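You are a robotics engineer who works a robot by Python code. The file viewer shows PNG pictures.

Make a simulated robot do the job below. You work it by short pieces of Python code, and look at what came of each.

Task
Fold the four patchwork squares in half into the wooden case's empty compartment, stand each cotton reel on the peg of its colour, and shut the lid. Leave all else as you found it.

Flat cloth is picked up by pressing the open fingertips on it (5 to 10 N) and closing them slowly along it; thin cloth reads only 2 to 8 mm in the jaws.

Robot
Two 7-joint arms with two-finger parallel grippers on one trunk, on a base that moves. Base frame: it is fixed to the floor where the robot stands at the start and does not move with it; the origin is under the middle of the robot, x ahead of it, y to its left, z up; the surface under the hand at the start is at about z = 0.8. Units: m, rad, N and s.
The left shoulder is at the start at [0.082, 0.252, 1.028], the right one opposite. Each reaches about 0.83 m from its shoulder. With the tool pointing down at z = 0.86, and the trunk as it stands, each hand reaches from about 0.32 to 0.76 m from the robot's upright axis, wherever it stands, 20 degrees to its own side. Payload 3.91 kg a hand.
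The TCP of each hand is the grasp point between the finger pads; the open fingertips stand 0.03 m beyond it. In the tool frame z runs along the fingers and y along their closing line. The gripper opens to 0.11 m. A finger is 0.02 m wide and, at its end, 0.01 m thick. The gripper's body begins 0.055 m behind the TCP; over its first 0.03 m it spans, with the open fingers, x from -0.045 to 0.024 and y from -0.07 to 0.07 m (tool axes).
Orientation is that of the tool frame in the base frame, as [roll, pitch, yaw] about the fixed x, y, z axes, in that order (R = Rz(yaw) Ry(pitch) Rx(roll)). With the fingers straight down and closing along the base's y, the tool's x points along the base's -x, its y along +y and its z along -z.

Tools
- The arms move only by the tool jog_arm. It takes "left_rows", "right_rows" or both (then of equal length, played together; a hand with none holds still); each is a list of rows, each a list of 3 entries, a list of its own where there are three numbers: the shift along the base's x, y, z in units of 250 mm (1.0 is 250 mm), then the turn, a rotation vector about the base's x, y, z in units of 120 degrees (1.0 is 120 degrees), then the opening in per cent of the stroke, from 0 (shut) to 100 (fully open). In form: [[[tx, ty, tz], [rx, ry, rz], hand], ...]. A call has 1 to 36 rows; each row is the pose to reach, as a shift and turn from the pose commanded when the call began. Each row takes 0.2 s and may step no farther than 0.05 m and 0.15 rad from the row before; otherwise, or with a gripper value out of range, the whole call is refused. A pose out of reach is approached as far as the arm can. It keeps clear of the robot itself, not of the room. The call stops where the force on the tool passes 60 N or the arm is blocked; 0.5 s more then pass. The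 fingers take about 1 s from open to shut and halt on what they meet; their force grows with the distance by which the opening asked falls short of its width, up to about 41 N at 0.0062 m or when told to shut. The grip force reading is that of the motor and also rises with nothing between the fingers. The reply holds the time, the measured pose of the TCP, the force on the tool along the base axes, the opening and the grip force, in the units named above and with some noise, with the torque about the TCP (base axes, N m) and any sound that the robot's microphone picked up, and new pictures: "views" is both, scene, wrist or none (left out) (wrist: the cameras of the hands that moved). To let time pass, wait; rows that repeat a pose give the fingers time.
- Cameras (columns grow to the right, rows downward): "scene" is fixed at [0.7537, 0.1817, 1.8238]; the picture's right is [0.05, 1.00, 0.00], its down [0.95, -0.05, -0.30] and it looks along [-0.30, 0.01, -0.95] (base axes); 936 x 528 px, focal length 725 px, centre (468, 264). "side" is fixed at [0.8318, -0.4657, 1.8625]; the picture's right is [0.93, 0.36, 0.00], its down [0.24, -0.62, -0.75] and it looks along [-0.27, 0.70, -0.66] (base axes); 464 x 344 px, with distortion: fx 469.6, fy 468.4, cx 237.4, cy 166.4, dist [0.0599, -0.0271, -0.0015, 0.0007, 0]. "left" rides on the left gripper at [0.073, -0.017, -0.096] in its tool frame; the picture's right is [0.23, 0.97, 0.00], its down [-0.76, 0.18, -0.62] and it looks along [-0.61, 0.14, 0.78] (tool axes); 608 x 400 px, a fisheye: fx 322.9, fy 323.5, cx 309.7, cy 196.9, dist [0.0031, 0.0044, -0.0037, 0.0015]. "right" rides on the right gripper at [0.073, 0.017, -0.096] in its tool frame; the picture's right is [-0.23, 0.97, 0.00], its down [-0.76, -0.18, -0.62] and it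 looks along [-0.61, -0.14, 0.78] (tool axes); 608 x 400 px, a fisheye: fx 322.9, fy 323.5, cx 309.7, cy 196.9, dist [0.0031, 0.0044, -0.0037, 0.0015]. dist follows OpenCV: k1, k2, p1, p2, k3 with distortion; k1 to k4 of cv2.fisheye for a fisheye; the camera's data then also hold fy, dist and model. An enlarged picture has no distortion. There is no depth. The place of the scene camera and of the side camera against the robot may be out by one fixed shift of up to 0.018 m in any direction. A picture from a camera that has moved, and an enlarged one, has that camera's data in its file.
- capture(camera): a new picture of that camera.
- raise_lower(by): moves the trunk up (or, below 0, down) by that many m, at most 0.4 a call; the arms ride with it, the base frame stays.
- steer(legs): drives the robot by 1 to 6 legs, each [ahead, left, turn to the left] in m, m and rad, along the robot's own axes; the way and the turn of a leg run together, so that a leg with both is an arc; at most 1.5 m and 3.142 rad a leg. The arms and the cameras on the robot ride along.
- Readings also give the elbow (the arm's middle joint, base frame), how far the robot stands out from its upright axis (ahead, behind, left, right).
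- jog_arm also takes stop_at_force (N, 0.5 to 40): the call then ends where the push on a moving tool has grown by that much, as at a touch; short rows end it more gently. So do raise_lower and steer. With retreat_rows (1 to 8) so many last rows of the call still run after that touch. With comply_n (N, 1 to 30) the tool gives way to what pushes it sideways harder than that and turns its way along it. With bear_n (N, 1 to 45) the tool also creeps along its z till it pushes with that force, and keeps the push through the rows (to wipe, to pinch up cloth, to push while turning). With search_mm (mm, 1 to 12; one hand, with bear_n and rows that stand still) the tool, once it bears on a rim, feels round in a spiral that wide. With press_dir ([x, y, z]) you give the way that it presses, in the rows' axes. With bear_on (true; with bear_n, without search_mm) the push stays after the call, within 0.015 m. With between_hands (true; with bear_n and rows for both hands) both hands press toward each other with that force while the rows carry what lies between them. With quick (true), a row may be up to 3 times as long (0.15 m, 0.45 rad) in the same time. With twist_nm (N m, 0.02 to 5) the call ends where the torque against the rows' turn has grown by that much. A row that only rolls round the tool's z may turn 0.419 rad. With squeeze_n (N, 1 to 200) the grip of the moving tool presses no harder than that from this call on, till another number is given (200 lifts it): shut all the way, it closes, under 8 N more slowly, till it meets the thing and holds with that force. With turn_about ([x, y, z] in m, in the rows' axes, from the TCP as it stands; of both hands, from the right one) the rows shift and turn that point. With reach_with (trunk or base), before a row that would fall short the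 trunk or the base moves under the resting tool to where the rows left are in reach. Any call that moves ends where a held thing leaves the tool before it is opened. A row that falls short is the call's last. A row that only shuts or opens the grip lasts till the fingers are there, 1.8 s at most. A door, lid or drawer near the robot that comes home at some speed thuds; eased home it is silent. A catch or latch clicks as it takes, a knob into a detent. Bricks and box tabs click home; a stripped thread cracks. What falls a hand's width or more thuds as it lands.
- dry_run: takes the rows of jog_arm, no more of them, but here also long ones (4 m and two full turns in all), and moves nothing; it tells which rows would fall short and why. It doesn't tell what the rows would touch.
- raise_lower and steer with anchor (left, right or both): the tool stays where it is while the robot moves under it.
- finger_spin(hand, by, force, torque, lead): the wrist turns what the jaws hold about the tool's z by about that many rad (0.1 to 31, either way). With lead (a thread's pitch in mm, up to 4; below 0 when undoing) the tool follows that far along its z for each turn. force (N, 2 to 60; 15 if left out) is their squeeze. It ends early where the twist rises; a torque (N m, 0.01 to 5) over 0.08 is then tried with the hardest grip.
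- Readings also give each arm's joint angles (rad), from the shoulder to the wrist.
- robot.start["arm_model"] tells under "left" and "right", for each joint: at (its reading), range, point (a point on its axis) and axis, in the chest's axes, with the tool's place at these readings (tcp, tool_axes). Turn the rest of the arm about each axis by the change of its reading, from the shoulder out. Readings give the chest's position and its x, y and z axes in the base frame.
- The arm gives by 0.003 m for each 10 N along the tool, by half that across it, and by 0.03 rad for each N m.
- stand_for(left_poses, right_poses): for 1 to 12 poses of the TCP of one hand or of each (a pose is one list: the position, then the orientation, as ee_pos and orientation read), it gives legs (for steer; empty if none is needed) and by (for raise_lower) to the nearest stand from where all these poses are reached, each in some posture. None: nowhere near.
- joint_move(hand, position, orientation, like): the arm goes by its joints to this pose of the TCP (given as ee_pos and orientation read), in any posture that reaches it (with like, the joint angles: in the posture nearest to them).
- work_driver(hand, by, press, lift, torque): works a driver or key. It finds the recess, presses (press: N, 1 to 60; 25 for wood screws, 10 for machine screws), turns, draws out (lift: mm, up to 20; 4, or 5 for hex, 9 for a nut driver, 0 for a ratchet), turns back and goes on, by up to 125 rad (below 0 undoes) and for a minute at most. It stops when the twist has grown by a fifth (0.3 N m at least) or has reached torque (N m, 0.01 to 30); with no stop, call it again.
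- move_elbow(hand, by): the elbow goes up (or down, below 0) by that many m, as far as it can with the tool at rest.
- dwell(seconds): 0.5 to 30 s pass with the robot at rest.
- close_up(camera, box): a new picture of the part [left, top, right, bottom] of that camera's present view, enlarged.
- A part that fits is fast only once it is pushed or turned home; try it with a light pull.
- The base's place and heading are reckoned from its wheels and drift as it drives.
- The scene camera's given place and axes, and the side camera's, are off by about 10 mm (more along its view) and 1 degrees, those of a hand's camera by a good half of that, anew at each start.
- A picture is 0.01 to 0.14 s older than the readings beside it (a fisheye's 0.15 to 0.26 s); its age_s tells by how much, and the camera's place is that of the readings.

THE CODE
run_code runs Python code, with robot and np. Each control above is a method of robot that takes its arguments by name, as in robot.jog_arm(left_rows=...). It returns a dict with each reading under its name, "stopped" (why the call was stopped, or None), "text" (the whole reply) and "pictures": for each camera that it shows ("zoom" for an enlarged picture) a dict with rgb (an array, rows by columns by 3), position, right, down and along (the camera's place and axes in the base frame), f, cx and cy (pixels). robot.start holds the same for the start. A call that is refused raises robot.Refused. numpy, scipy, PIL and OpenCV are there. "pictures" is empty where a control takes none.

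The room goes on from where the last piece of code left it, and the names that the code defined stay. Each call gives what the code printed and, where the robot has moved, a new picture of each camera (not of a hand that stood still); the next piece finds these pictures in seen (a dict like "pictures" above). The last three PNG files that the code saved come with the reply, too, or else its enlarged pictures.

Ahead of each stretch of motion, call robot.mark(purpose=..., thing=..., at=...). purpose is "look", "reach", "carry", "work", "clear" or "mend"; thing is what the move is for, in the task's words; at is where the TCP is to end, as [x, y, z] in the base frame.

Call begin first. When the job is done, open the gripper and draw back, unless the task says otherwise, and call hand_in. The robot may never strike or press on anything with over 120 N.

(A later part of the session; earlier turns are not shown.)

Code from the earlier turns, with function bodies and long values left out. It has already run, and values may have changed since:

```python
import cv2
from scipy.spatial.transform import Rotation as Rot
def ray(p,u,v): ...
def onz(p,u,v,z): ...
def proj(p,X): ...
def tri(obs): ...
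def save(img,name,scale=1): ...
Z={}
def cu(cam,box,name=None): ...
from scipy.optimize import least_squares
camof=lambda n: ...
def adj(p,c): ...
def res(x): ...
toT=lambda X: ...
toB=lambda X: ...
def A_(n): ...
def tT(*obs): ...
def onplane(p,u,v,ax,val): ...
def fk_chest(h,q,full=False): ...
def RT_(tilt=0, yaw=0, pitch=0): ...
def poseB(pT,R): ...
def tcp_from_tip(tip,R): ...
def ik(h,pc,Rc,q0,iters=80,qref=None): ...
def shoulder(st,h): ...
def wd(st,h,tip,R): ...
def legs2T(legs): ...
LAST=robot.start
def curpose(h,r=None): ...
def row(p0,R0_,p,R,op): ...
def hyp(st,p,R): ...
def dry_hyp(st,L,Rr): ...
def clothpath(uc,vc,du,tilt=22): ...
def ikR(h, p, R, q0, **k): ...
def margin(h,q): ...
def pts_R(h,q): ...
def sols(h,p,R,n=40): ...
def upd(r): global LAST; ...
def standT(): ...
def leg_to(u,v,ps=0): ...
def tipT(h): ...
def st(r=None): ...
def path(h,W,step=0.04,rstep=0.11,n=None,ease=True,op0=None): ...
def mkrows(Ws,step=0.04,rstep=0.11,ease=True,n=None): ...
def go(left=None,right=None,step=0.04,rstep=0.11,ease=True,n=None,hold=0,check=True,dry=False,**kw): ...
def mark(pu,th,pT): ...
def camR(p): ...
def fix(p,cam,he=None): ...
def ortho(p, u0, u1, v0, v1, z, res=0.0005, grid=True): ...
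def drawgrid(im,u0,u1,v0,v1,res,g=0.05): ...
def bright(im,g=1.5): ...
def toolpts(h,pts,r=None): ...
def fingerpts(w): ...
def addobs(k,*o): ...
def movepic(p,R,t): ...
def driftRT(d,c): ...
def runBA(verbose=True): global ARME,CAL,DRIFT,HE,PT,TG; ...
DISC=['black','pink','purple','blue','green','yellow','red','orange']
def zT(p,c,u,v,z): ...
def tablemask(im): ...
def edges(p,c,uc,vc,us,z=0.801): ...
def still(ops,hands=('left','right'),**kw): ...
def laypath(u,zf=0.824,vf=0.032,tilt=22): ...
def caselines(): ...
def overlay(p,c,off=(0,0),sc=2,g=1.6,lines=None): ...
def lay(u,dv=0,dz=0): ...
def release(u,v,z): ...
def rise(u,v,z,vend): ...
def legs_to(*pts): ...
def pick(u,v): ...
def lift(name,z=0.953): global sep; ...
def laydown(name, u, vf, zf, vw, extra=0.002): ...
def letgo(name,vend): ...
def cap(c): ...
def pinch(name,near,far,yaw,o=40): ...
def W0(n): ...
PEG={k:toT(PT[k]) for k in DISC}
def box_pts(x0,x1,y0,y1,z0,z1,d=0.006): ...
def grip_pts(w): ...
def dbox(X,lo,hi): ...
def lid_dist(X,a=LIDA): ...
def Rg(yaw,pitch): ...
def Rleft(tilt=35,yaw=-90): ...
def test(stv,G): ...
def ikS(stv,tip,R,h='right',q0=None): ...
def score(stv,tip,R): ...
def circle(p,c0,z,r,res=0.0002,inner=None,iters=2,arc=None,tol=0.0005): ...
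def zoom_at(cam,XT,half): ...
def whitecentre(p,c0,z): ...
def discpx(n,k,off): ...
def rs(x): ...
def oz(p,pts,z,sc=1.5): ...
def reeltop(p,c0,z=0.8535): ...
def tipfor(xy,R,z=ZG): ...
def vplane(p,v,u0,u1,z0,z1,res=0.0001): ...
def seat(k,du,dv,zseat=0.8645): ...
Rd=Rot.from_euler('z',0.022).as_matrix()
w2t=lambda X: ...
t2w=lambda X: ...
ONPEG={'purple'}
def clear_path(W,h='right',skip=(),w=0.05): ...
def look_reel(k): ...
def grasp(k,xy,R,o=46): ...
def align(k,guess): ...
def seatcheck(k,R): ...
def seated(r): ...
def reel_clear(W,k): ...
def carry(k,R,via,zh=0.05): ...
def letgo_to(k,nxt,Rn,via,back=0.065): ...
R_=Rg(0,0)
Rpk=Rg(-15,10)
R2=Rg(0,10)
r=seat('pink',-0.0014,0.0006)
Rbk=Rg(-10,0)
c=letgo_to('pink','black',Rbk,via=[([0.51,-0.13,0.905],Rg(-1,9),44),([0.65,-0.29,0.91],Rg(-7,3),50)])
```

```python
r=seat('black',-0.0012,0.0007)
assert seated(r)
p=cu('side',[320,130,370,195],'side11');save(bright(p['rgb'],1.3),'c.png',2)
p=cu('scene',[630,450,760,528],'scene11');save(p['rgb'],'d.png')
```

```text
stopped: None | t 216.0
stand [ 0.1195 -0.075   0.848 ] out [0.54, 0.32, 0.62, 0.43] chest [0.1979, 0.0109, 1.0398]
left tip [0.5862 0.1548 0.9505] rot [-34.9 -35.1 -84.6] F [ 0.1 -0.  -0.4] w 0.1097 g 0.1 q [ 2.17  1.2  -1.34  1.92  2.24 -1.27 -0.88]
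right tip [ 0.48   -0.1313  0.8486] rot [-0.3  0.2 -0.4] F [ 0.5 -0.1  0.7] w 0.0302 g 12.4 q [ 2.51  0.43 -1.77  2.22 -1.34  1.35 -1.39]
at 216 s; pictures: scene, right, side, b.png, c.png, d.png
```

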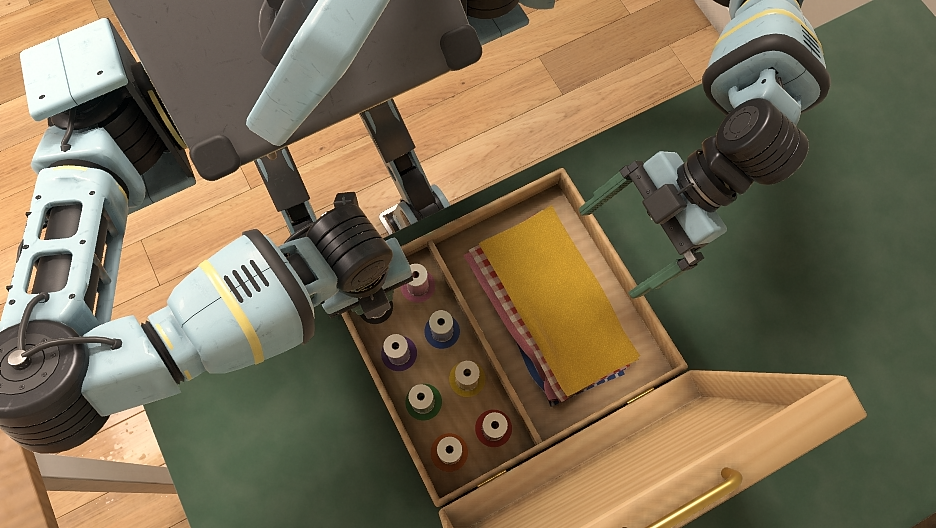

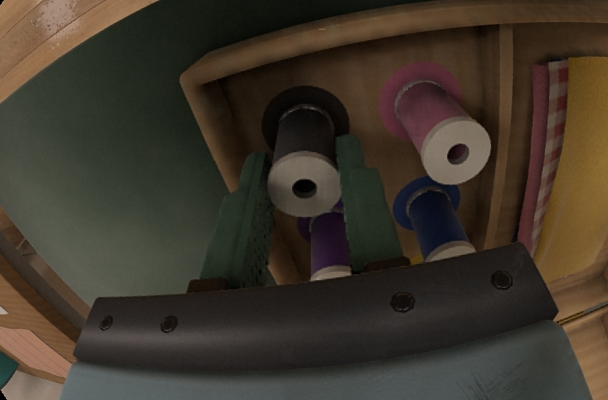

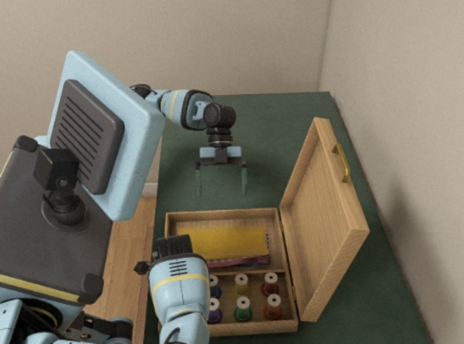

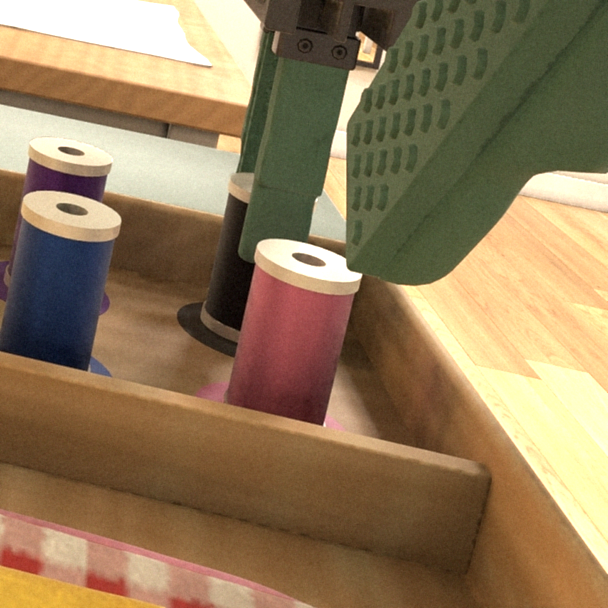

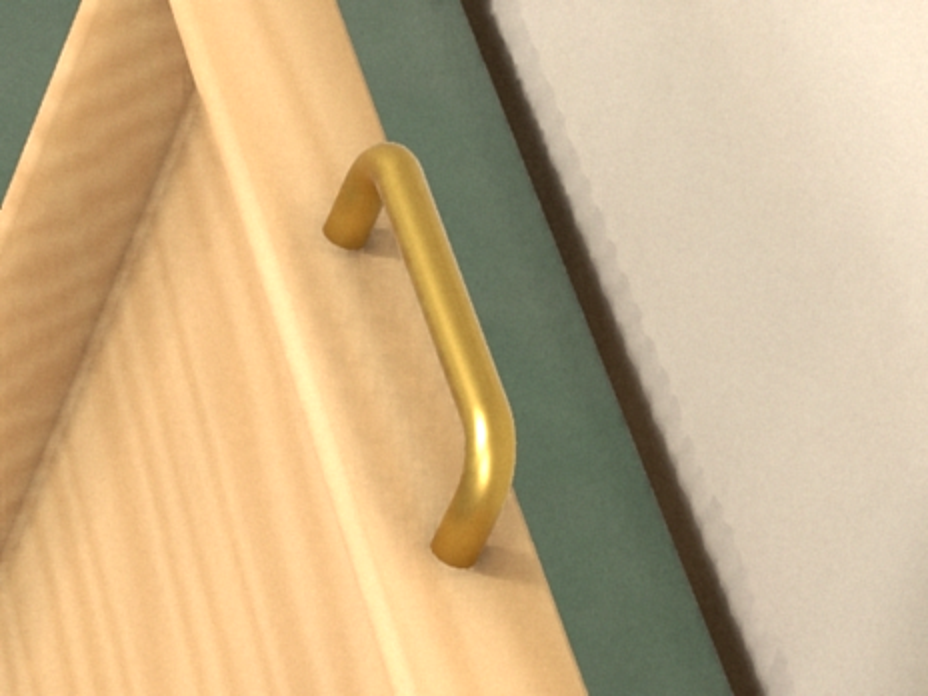

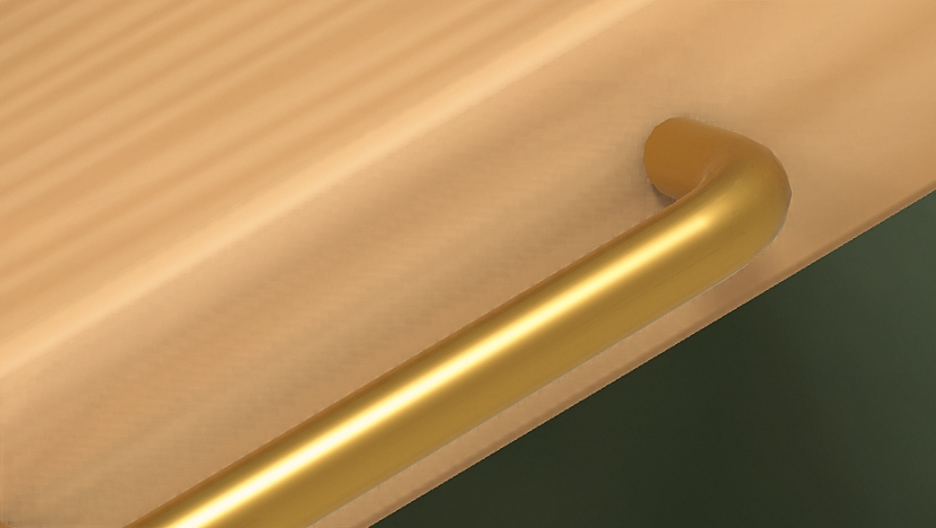

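```python
def line_uz(obs):
    A=np.zeros((2,2));b=np.zeros(2)
    for p,u,v in obs:
        o,d=ray(p,u,v);o=toT(o)[[0,2]];d=toT(d)[[0,2]];d/=np.linalg.norm(d);M=np.eye(2)-np.outer(d,d);A+=M;b+=M@o
    return np.linalg.solve(A,b)
print('foot L',tT(('scene11',681,158),('side11',345/2,230/2)))
print('bend L',tT(('scene11',738,195),('side11',392/2,170/2)))
print('bar',line_uz([(A_('scene11'),450,390),(A_('side11'),446/2,320/2)]))
f=tT(('scene11',681,158),('side11',345/2,230/2))[0]
print('foot R',onplane(A_('side11'),455/2,548/2,2,f[2]))
print('bar dia',np.linalg.norm(onz(A_('scene11'),430,348,1.19)-onz(A_('scene11'),474,430,1.19)))
print('lid top left inner',tT(('scene3',680,102),('side4',222,26)),'outer',tT(('scene3',741,211),('side4',243,29)))
print('hinge',tT(('scene4',891,329),('side3',321,65)),tT(('scene4',577,504),('side3',351,226)))
```

```text
foot L (array([0.8421, 0.0554, 1.1673]), array([0.0005, 0.0005]))
bend L (array([0.8476, 0.0526, 1.1863]), array([0.0008, 0.0008]))
bar [0.8498 1.1838]
foot R [ 0.8425 -0.0448  1.1673]
bar dia 0.010020348585851385
lid top left inner (array([0.8227, 0.1904, 1.1692]), array([0.0003, 0.0003])) outer (array([0.8592, 0.1909, 1.1614]), array([0.0003, 0.0003]))
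hinge (array([0.7514, 0.1138, 0.8446]), array([0.0001, 0.0001])) (array([ 0.7533, -0.1064,  0.8461]), array([0.0004, 0.0004]))
at 216 s; pictures: none, as the robot has not moved
```

```python
HG=np.array([0.752,0.845]);A0=np.radians(102.3)
rr=np.array([-np.cos(A0),np.sin(A0)]);nn=np.array([np.sin(A0),np.cos(A0)])
for p,u,v in((A_('scene11'),450,390),(A_('side11'),446/2,320/2)):
    o,d=ray(p,u,v);o=toT(o)[[0,2]];d=toT(d)[[0,2]];t=(0.0192-(o-HG)@nn)/(d@nn);X=o+t*d;print(X,(X-HG)@rr)
RB,NB=0.356,0.0192
def bar(a,hg=HG,rb=None,nb=None):
    rb=rb or RB;nb=nb or NB
    a=np.radians(a);return hg+rb*np.array([-np.cos(a),np.sin(a)])+nb*np.array([np.sin(a),np.cos(a)])
def Rl(phi,yaw=0,cam=-90):return Rot.from_euler('z',yaw,degrees=True).as_matrix()@Rot.from_euler('y',-(90-phi),degrees=True).as_matrix()@RT_(0,cam)
DB=0.013
def arc(v,p0,p1,angs=(102.3,90,75,60,45,30,15,0),cam=-90):
    out=[]
    for a in angs:
        R=Rl(p0+(p1-p0)*(1-a/102.3),cam=cam);b=bar(a);out.append((np.array([b[0],v,b[1]])+DB*R[:,2],R))
    return out
print(Rl(35)[:,2],Rl(35)[:,0])
for h in('left','right'):
    for p0,p1 in((35,75),(40,60),(30,85)):
        P=[poseB(tcp_from_tip(t,R),R) for t,R in arc(0.02,p0,p1)]
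        r=robot.stand_for(**{h+'_poses':P});print(h,p0,p1,r['legs'],r['by'])
```

```text
[0.8481 1.1956] 0.36297276180287197
[0.847  1.1904] 0.3577332723703056
[ 0.8192  0.     -0.5736] [-0.  1. -0.]
left 35 75 [] 0.2
left 40 60 [[0.0, 0.075, 0.0], [0.0, 0.0, -0.262]] 0.2
left 30 85 [] 0.2
right 35 75 [[0.075, 0.075, 0.0]] 0.2
right 40 60 [[0.0, 0.0, 0.524]] 0.2
right 30 85 [[0.075, 0.075, 0.0]] 0.2
at 216 s; pictures: scene, side
```

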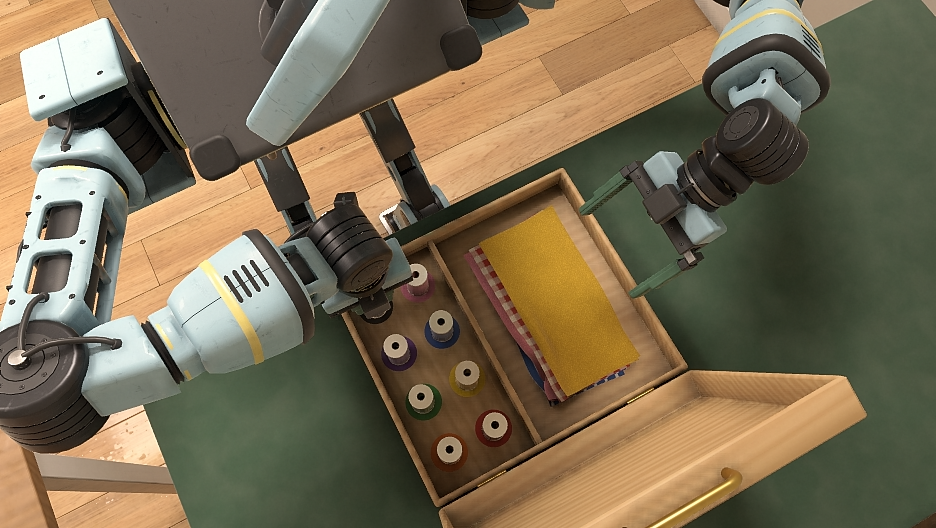

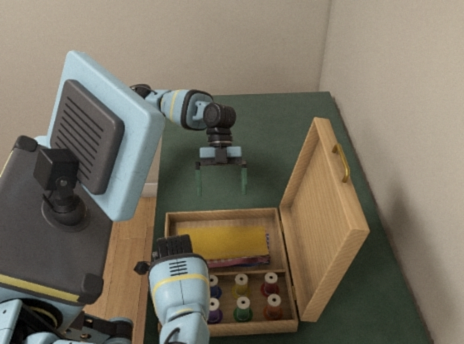

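```python
ONPEG.add('black');t=tipT('right')
mark('clear','black cotton reel',t+[0,0,0.03]);still([40],hands=('right',))
mark('clear','black cotton reel',[0.53,-0.38,0.945])
Wr=[(t+[0,0,0.04],R_,42),([0.49,-0.20,0.91],R_,60),([0.53,-0.38,0.915],R_,100)]
Wl=[([0.60,0.14,0.965],RT_(0,-90,35),90),([0.66,0.09,1.0],Rl(60)@Rot.from_euler('y',15,degrees=True).as_matrix().T,60),([0.70,0.04,1.03],Rl(38),32)]
print(Wl[1][1][:,2],Wl[0][1][:,2],Wl[2][1][:,2])
print(clear_path(Wr,skip=('black',),w=0.046),clear_path(Wl,h='left',w=0.11))
go(left=Wl,right=Wr,dry=True)
```

```text
[ 0.483  -0.2588 -0.8365] [ 0.     -0.5736 -0.8192] [ 0.788   0.     -0.6157]
{'case': 0.014, 'pink': 0.011} {}
DRY 14 every row is in reach
at 217 s; pictures: scene, right, side
```

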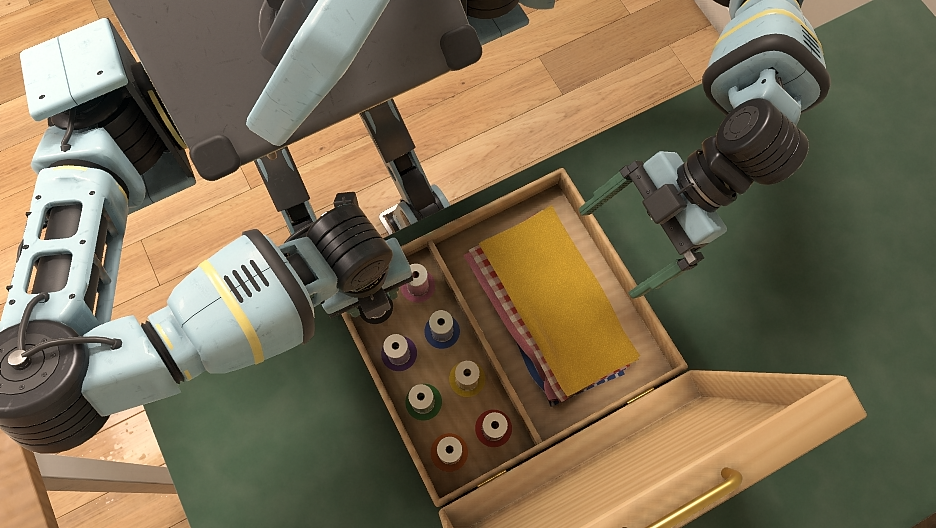

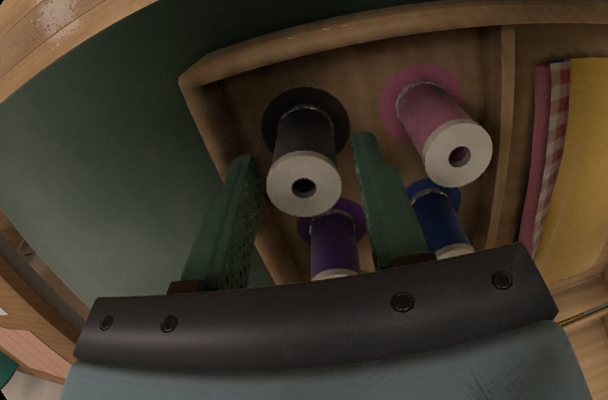

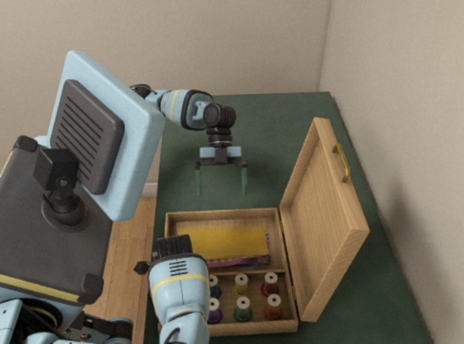

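```python
mark('reach','lid of the wooden case',[0.676,0.04,1.048])
r=go(left=Wl,right=Wr,step=0.04,rstep=0.12);st(r)
mark('reach','lid of the wooden case',[0.676,0.04,1.248])
r=upd(robot.raise_lower(by=0.2));st(r);print(LAST['chest axes'],LAST['trunk travel left (down, up)'])
```

```text
stopped: None | t 219.8
stand [ 0.1195 -0.075   0.848 ] out [0.6, 0.32, 0.47, 0.62] chest [0.1981, 0.0112, 1.0392]
left tip [0.7001 0.04   1.0304] rot [ 40.6 -40.7 -83. ] F [-0.  -0.5  0.1] w 0.0347 g 0.1 q [ 2.57  0.58 -1.57  2.05  1.06 -1.51 -0.09]
right tip [ 0.5298 -0.3804  0.9144] rot [0.3 0.  0.2] F [0.2 0.  0. ] w 0.11 g 0.2 q [ 2.63  1.21 -1.73  2.19 -1.28  1.69 -2.14]
stopped: None | t 222.9
stand [ 0.1196 -0.0751  0.848 ] out [0.6, 0.28, 0.45, 0.6] chest [0.1431, -0.0153, 1.2413]
left tip [0.7009 0.0399 1.2287] rot [ 40.4 -40.5 -83.1] F [-0.6 -0.7 -0.2] w 0.0347 g 0.1 q [ 1.85  0.5  -1.24  1.86  0.84 -1.62 -0.38]
right tip [ 0.5303 -0.3806  1.1138] rot [0.1 0.1 0.1] F [-0.1  0.2  0.5] w 0.11 g 0.0 q [ 1.66  1.05 -1.09  1.99 -1.48  1.93 -2.19]
[[0.8789, 0.419, -0.2278], [-0.4304, 0.9027, -0.0001], [0.2056, 0.0981, 0.9737]] [-0.489, 0.026]
at 223 s; pictures: scene, right, left, side
```

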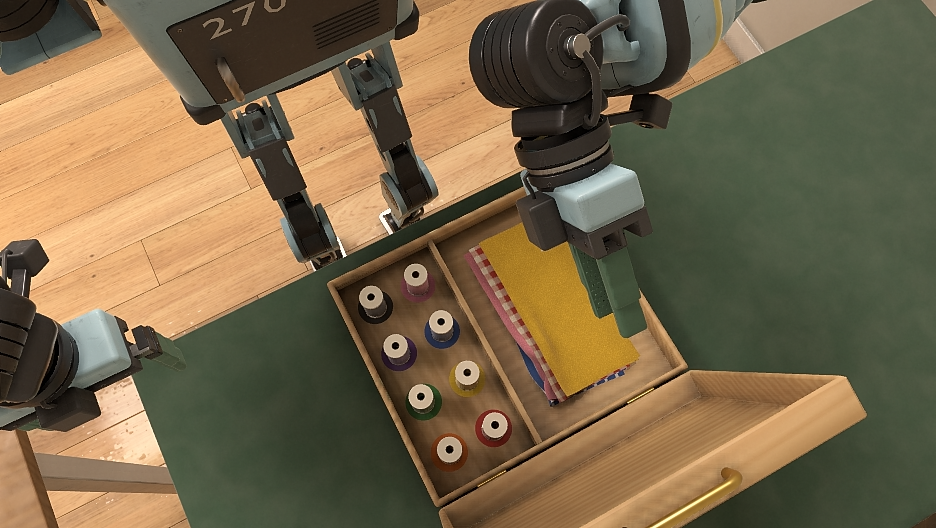

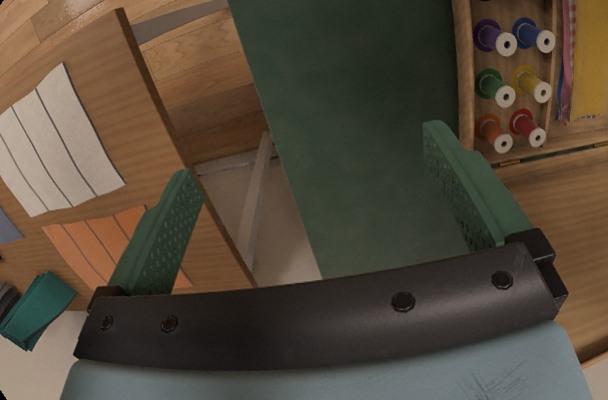

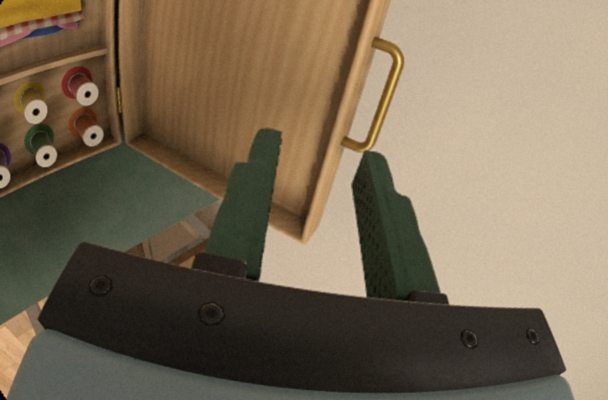

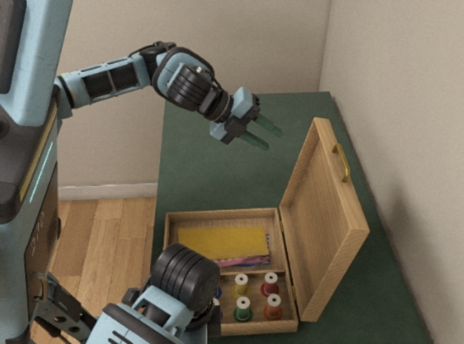

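```python
upd(robot.dwell(seconds=0.5))
Z['scene12']=cu('scene',[340,240,540,490]);Z['left50']=cu('left',[310,20,440,170]);Z['left51']=cu('left',[0,20,330,260])
ps=A_('scene12')
for k in DISC:
    c_=reeltop(ps,PEG[k],0.870);print(k,((c_[0]-PEG[k])[:2]*1000).round(1),round(c_[2],2))
save(Z['scene12']['rgb'],'a.png');save(Z['left50']['rgb'],'b.png',1.5);save(Z['left51']['rgb'],'c.png',1.5)
def arcT(v,p0,p1,angs,hg,yaw=1.26):
    out=[]
    for a in angs:
        R=Rl(p0+(p1-p0)*(1-a/102.3),yaw);b=bar(a,hg);X=w2t([b[0],v,b[1]]);out.append((X+DB*R[:,2],R,0))
    return out
for v in(0.005,0.025):
  for p0,p1 in((38,70),(38,80),(30,65)):
    W=arcT(v,p0,p1,np.linspace(102.3,0,9),HG);print(v,p0,p1,end=' ');go(left=W,dry=True)
```

```text
black [ 0.4 -0. ] 1.0
pink [0.2 0.2] 1.0
purple [ 0.2 -0.4] 1.0
blue [-0.9  0.4] 1.0
green [-0.6 -0.8] 1.0
yellow [ 0.4 -0.4] 1.0
red [ 0.3 -0.4] 1.0
orange [0.4 1.3] 1.0
0.005 38 70 DRY 28 every row is in reach
0.005 38 80 DRY 28 every row is in reach
0.005 30 65 DRY 28 every row is in reach
0.025 38 70 DRY 28 left hand would fall short: row 22, 23 (row 22: joint 4 at its end (1 is at the shoulder); short by 0.011 m and 0.0 rad; another posture of the arm reaches the last pose; with reach_with the robot looks for a place from which the rows are in reach)
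0.025 38 80 DRY 28 every row is in reach
0.025 30 65 DRY 28 left hand would fall short: row 21, 22, 23, 24, 25 (row 21: joint 4 at its end (1 is at the shoulder); short by 0.031 m and 0.017 rad; another posture of the arm reaches the last pose; with reach_with the robot looks for a place from which the rows are in reach)
at 223 s; pictures: scene, side, a.png, b.png, c.png
```

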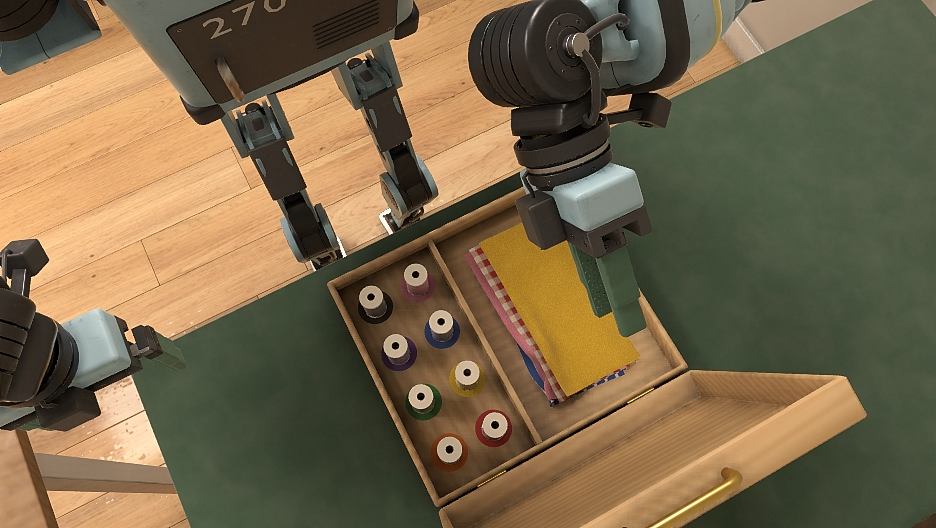

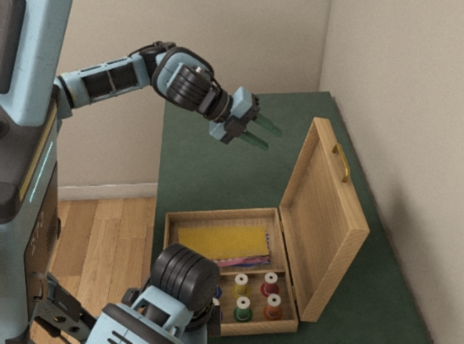

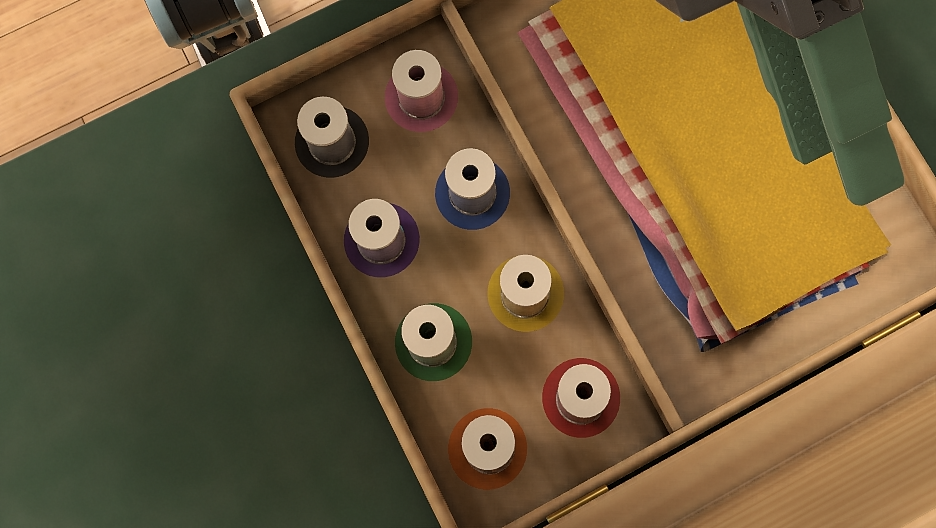

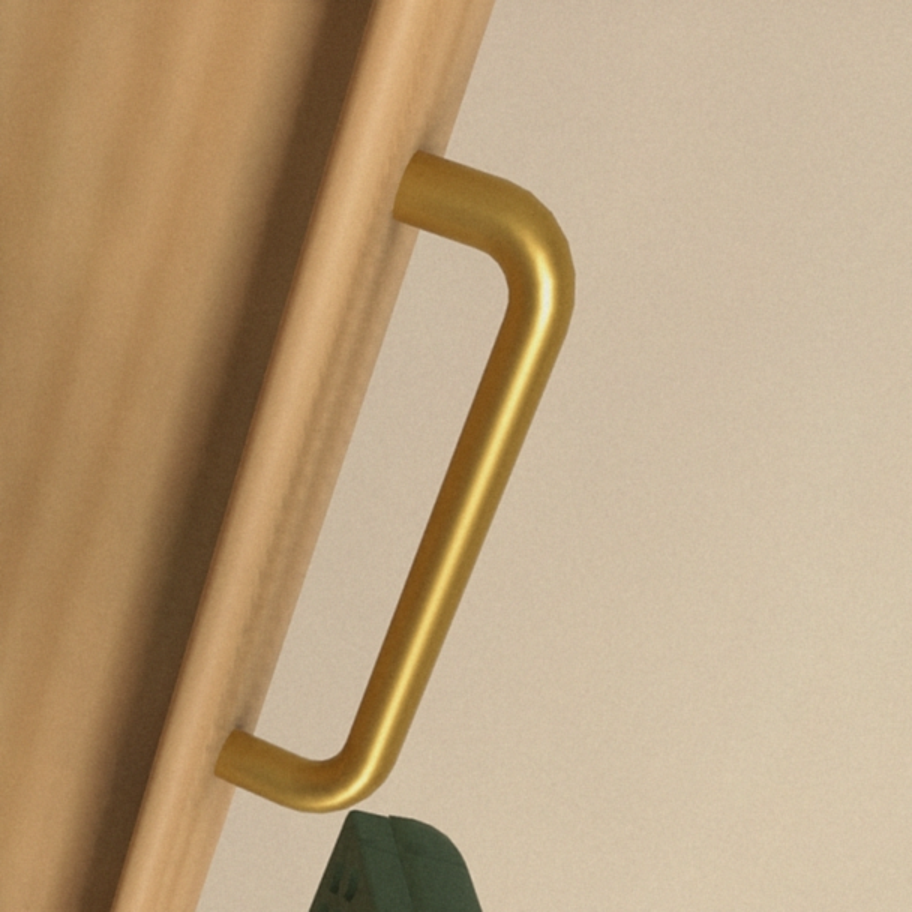

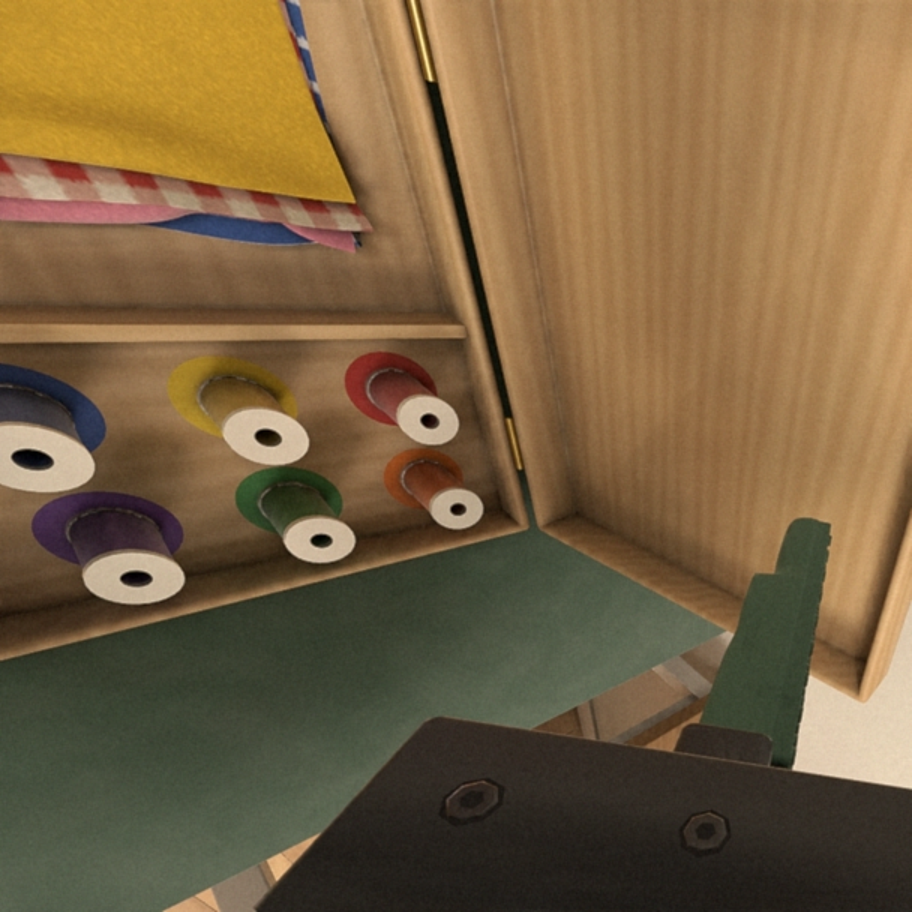

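```python
pl=fix(Z['left50'],'left')
def onlid(p,u,v,n=0.0192):
    o,d=ray(p,u,v);o2=t2w(toT(o));d=toT(d)@Rd;t=(n-(o2[[0,2]]-HG)@nn)/(d[[0,2]]@nn);X=o2+t*d;return X,round((X[[0,2]]-HG)@rr,4)
for u,v in((408,187),(227,755),(517,370),(385,720)):print(onlid(pl,u/1.5,v/1.5))
p2=fix(Z['left51'],'left')
for k in('red','orange','yellow','green','purple'):print(k,t2w(reeltop(p2,w2t(PEG[k]),0.870)[0])-PEG[k])
print('hinge',t2w(toT(onz(p2,514/1.5,444/1.5,0.8455))),'lid corner',onlid(p2,864/1.5,702/1.5,0.0))
print(proj(pl,np.array([toB(w2t([0.8421,0.0554,1.1673])),toB(w2t([0.8425,-0.0448,1.1673]))]))*1.5)
```

```text
(array([0.8417, 0.0585, 1.1665]), np.float64(0.3332))
(array([ 0.8419, -0.0391,  1.1673]), np.float64(0.3341))
(array([0.8471, 0.0403, 1.1911]), np.float64(0.3584))
(array([ 0.8473, -0.0203,  1.1919]), np.float64(0.3592))
red [0.0032 0.002  0.0534]
orange [0.0035 0.0038 0.0533]
yellow [0.0035 0.0015 0.0534]
green [0.0027 0.001  0.0534]
purple [0.0036 0.0009 0.0532]
hinge [ 0.7556 -0.1044  0.8455] lid corner (array([ 0.8231, -0.1677,  1.1709]), np.float64(0.3335))
[[406.3556 211.0175]
 [219.9325 780.022 ]]
at 223 s; pictures: none, as the robot has not moved
```

```python
ob=[(pl,408/1.5,187/1.5,[0.8421,0.0554,1.1673]),(pl,227/1.5,755/1.5,[0.8425,-0.0448,1.1673]),(p2,514/1.5,444/1.5,[0.7533,-0.1064,0.8461])]
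s=least_squares(lambda x:np.concatenate([proj(p,toB(w2t(X)+x))[0]-[u,v] for p,u,v,X in ob]),np.zeros(3),x_scale=0.001);OFF=s.x;print(OFF,s.fun)
RB=0.358;DB=0.012;VH=0.005
def barT(a):b=bar(a);return w2t([b[0],VH,b[1]])+OFF
R=Rl(40,1.26);B0=barT(102.3);print(B0)
mark('reach','lid of the wooden case',B0-0.055*R[:,2])
r=go(left=[(B0-0.085*R[:,2]+[0,0.005,-0.003],R,24),(B0-0.025*R[:,2],R,19)],step=0.03,hold=3);st(r)
Z['left52']=cu('left',[220,20,420,220]);p=fix(Z['left52'],'left');im=cv2.resize(Z['left52']['rgb'],None,fx=1.5,fy=1.5,interpolation=cv2.INTER_CUBIC)
for dv in np.linspace(-0.04,0.04,9):
    x=proj(p,toB(B0+np.array([0,dv,0])@Rd.T))[0];cv2.circle(im,(int(x[0]*1.5+.75),int(x[1]*1.5+.75)),2,(255,0,0),-1)
save(im,'a.png');Z['side13']=cu('side',[290,115,380,190]);save(Z['side13']['rgb'],'b.png',2)
```

```text
[ 0.0046  0.0024 -0.003 ] [ 1.1569 -0.0052 -1.743   0.3407  1.1942 -1.3737]
[0.8521 0.0232 1.1877]
stopped: None | t 225.5
stand [ 0.1195 -0.075   0.848 ] out [0.73, 0.28, 0.38, 0.6] chest [0.1429, -0.0155, 1.2412]
left tip [0.8326 0.0226 1.2042] rot [ 39.6 -38.7 -82.4] F [-0.3 -0.4  0. ] w 0.0204 g 0.1 q [ 1.83  0.25 -1.27  1.22  0.78 -1.34 -0.63]
right tip [ 0.5301 -0.3803  1.1146] rot [ 0.1 -0.1  0.1] F [0.1 0.2 0.2] w 0.11 g 0.0 q [ 1.66  1.05 -1.09  1.99 -1.48  1.93 -2.19]
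at 226 s; pictures: scene, left, side, a.png, b.png
```

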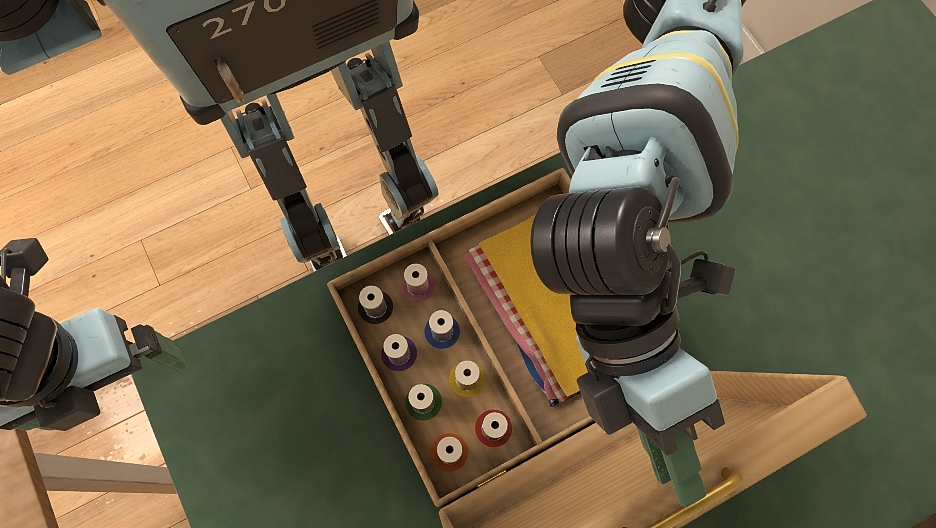

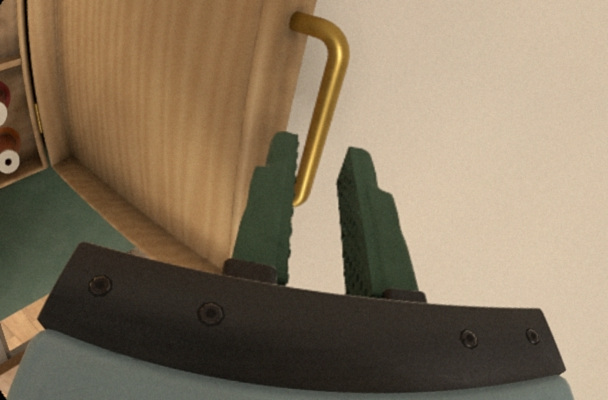

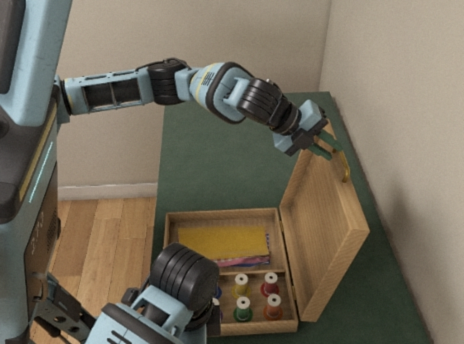

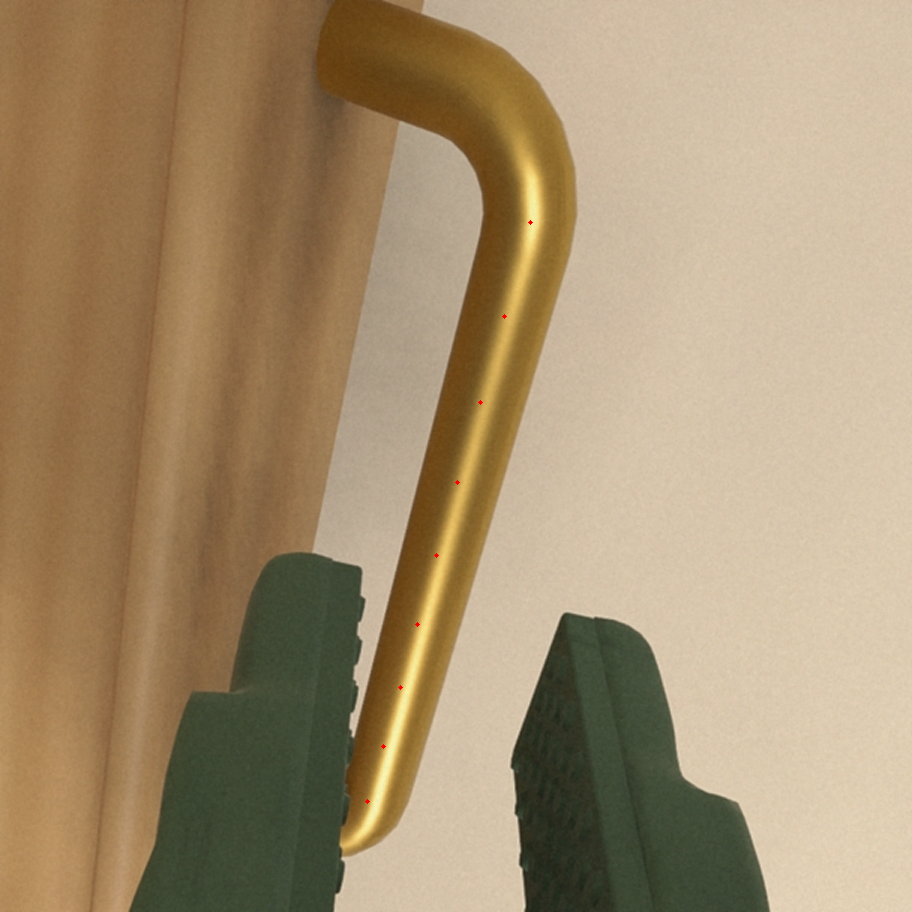

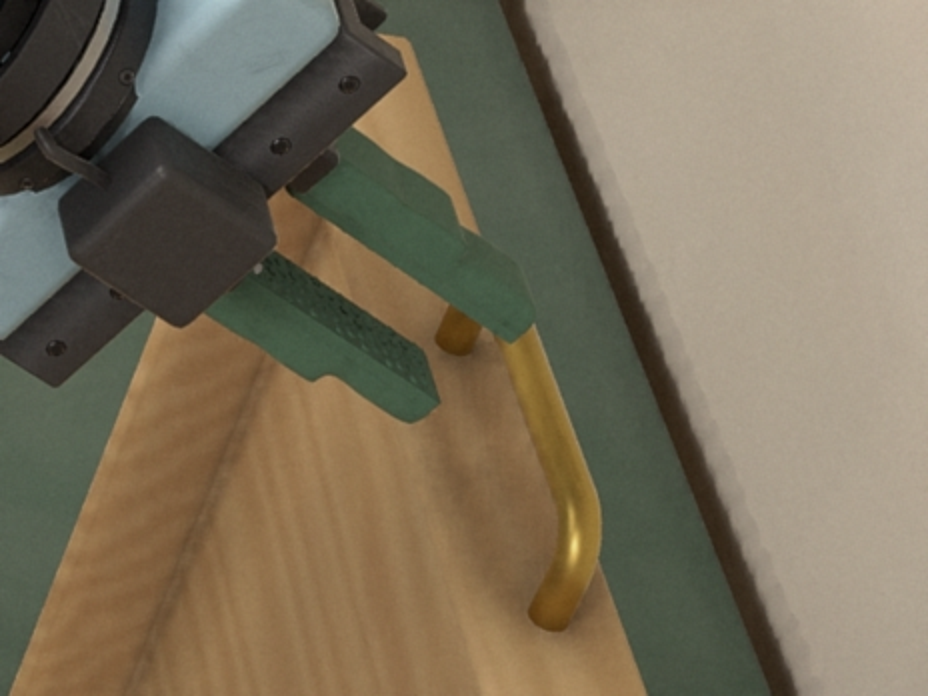

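```python
X,e=tri([(pl,408/1.5,187/1.5),(fix(cap('left'),'left'),294,20)]);print(toT(X),w2t([0.8421,0.0554,1.1673])+OFF,e)
up=np.array([np.sin(np.radians(40)),0,np.cos(np.radians(40))])
tg=B0+DB*R[:,2]
mark('reach','lid of the wooden case',tg-0.03*R[:,2])
r=go(left=[(B0-0.005*R[:,2]+0.001*up,R,19),(tg+0.0005*up,R,19)],step=0.012,stop_at_force=6);st(r)
if r['stopped'] is None:
    r=still([0],hands=('left',),squeeze_n=16);st(r)
Z['left53']=cu('left',[220,40,420,240]);save(Z['left53']['rgb'],'a.png',1.5);Z['side14']=cu('side',[300,125,380,190]);save(Z['side14']['rgb'],'b.png',2)
```

```text
[0.8385 0.0743 1.1677] [0.8461 0.0735 1.1643] [0.0002560671161160179, 0.0002560671161162277]
stopped: None | t 227.5
stand [ 0.1195 -0.075   0.848 ] out [0.76, 0.28, 0.36, 0.6] chest [0.1429, -0.0156, 1.2412]
left tip [0.8617 0.0232 1.1801] rot [ 39.3 -38.1 -82.8] F [-0.1 -0.4 -0.3] w 0.0204 g 0.1 q [ 1.81  0.19 -1.27  1.05  0.77 -1.25 -0.7 ]
right tip [ 0.5301 -0.3804  1.1147] rot [ 0.1 -0.1  0.1] F [0.1 0.  0.3] w 0.11 g 0.2 q [ 1.66  1.05 -1.09  1.99 -1.48  1.93 -2.19]
stopped: None | t 229.4
stand [ 0.1195 -0.075   0.848 ] out [0.75, 0.28, 0.36, 0.6] chest [0.1432, -0.0153, 1.2411]
left tip [0.8612 0.0238 1.1794] rot [ 39.3 -38.3 -82.7] F [-2.3 -0.6 -3.3] w 0.0097 g 24.0 q [ 1.8   0.19 -1.27  1.06  0.77 -1.25 -0.7 ]
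right tip [ 0.5303 -0.3803  1.1149] rot [ 0.1 -0.1  0.1] F [ 0.1 -0.   0.3] w 0.11 g 0.0 q [ 1.66  1.05 -1.09  1.99 -1.48  1.93 -2.19]
at 229 s; pictures: scene, left, side, a.png, b.png
```

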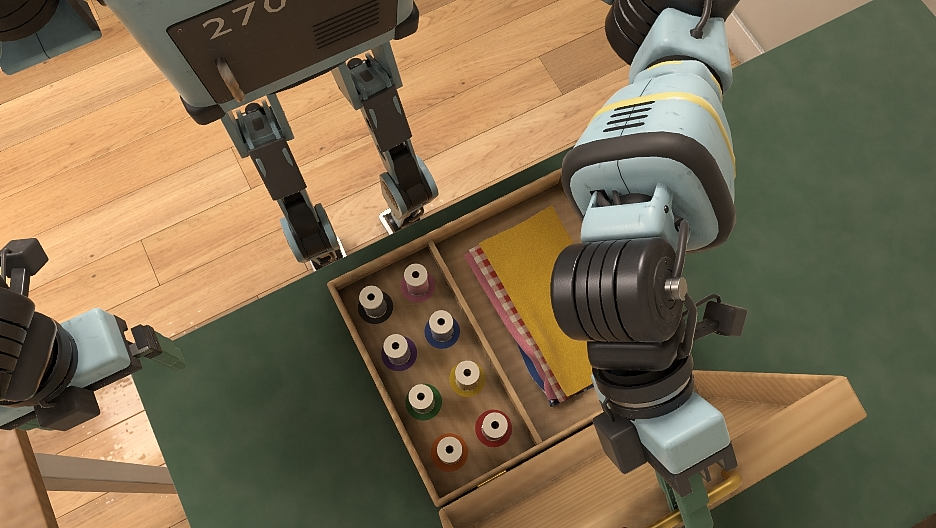

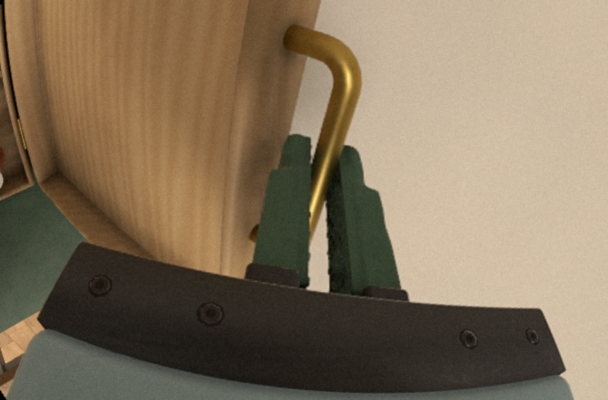

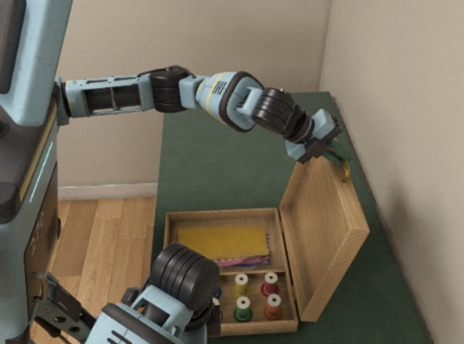

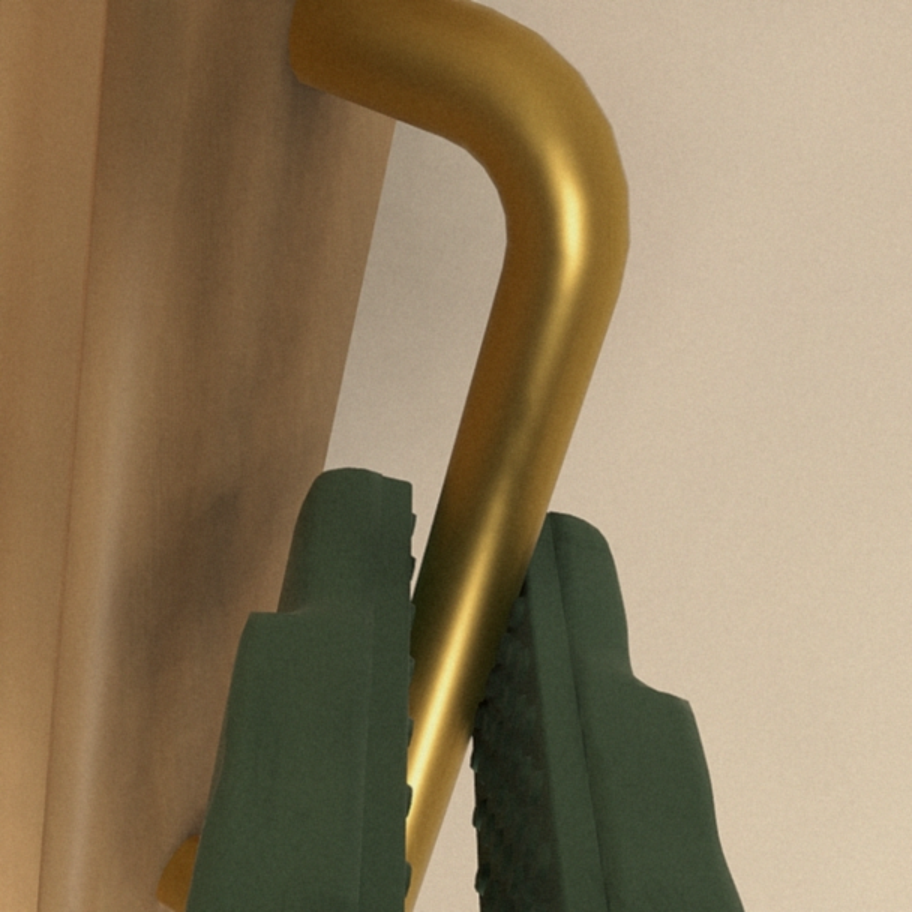

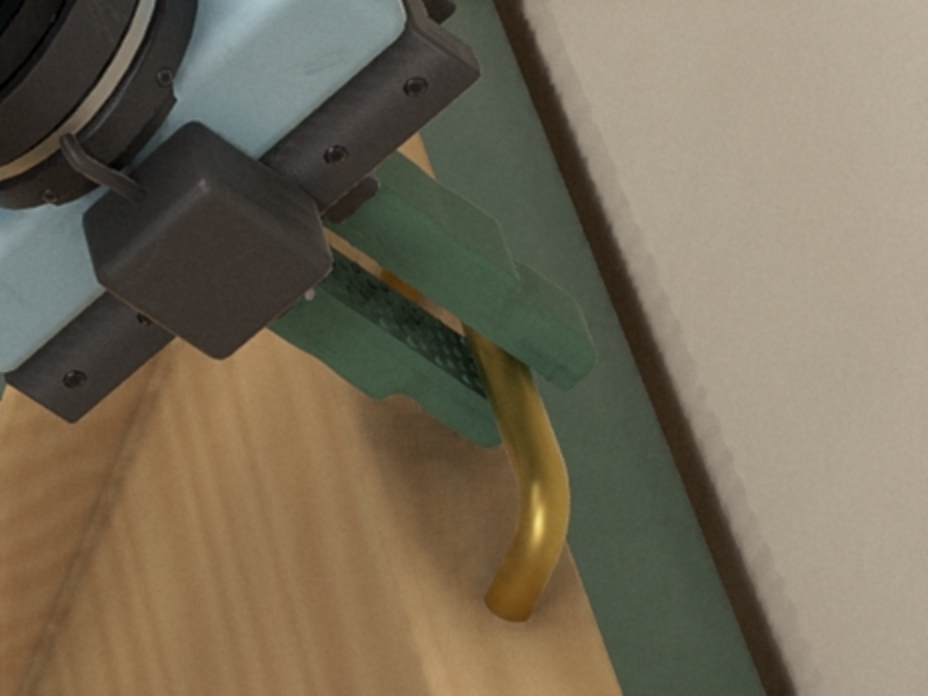

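```python
def arcW(a0,a1,dr=0.,n=None,p1=69):
    W=[];angs=np.linspace(a0,a1,n or int(abs(a0-a1)/6)+2)[1:]
    for a in angs:
        R=Rl(40+(p1-40)*(1-a/102.3),1.26);f=min(1,(a0-a)/15);b=bar(a,rb=RB+DR0+(dr-DR0)*f)
        W.append((w2t([b[0],VH,b[1]])+OFF+DB*R[:,2],R,0))
    return W
def lidload(a):
    F=toT(LAST['left_ft_force']);a=np.radians(a);print('radial (out +)',round(float(F[[0,2]]@[-np.cos(a),np.sin(a)]),1),'tangential (opening +)',round(float(F[[0,2]]@[np.sin(a),np.cos(a)]),1),'side',round(float(F[1]),1),'torque',LAST['left_wrist_torque'])
DR0=0.
go(left=arcW(102.3,0),dry=True)
W=arcW(102.3,55);mark('work','lid of the wooden case',W[-1][0]-0.03*W[-1][1][:,2])
r=go(left=W,step=0.02);st(r);lidload(55);print([l for l in r['text'].split('\n') if 'sound' in l or 'hear' in l])
Z['left54']=cu('left',[220,40,420,240]);save(Z['left54']['rgb'],'a.png',1.2)
```

```text
DRY 18 every row is in reach
stopped: None | t 233.3
stand [ 0.1195 -0.075   0.848 ] out [0.47, 0.28, 0.45, 0.6] chest [0.1431, -0.0156, 1.2407]
left tip [0.5739 0.0162 1.1412] rot [ 29.  -28.3 -85.3] F [-1.  -2.5  0.1] w 0.0097 g 24.6 q [ 1.84  0.49 -1.34  2.16  1.09 -1.79 -0.01]
right tip [ 0.5299 -0.3806  1.1144] rot [ 0.2 -0.1  0.1] F [ 0.2  0.  -0.1] w 0.11 g 0.0 q [ 1.66  1.05 -1.09  1.99 -1.48  1.93 -2.19]
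radial (out +) 0.7 tangential (opening +) -0.8 side -2.5 torque [-0.12, -0.08, 0.06]
[]
at 233 s; pictures: scene, left, side, a.png
```

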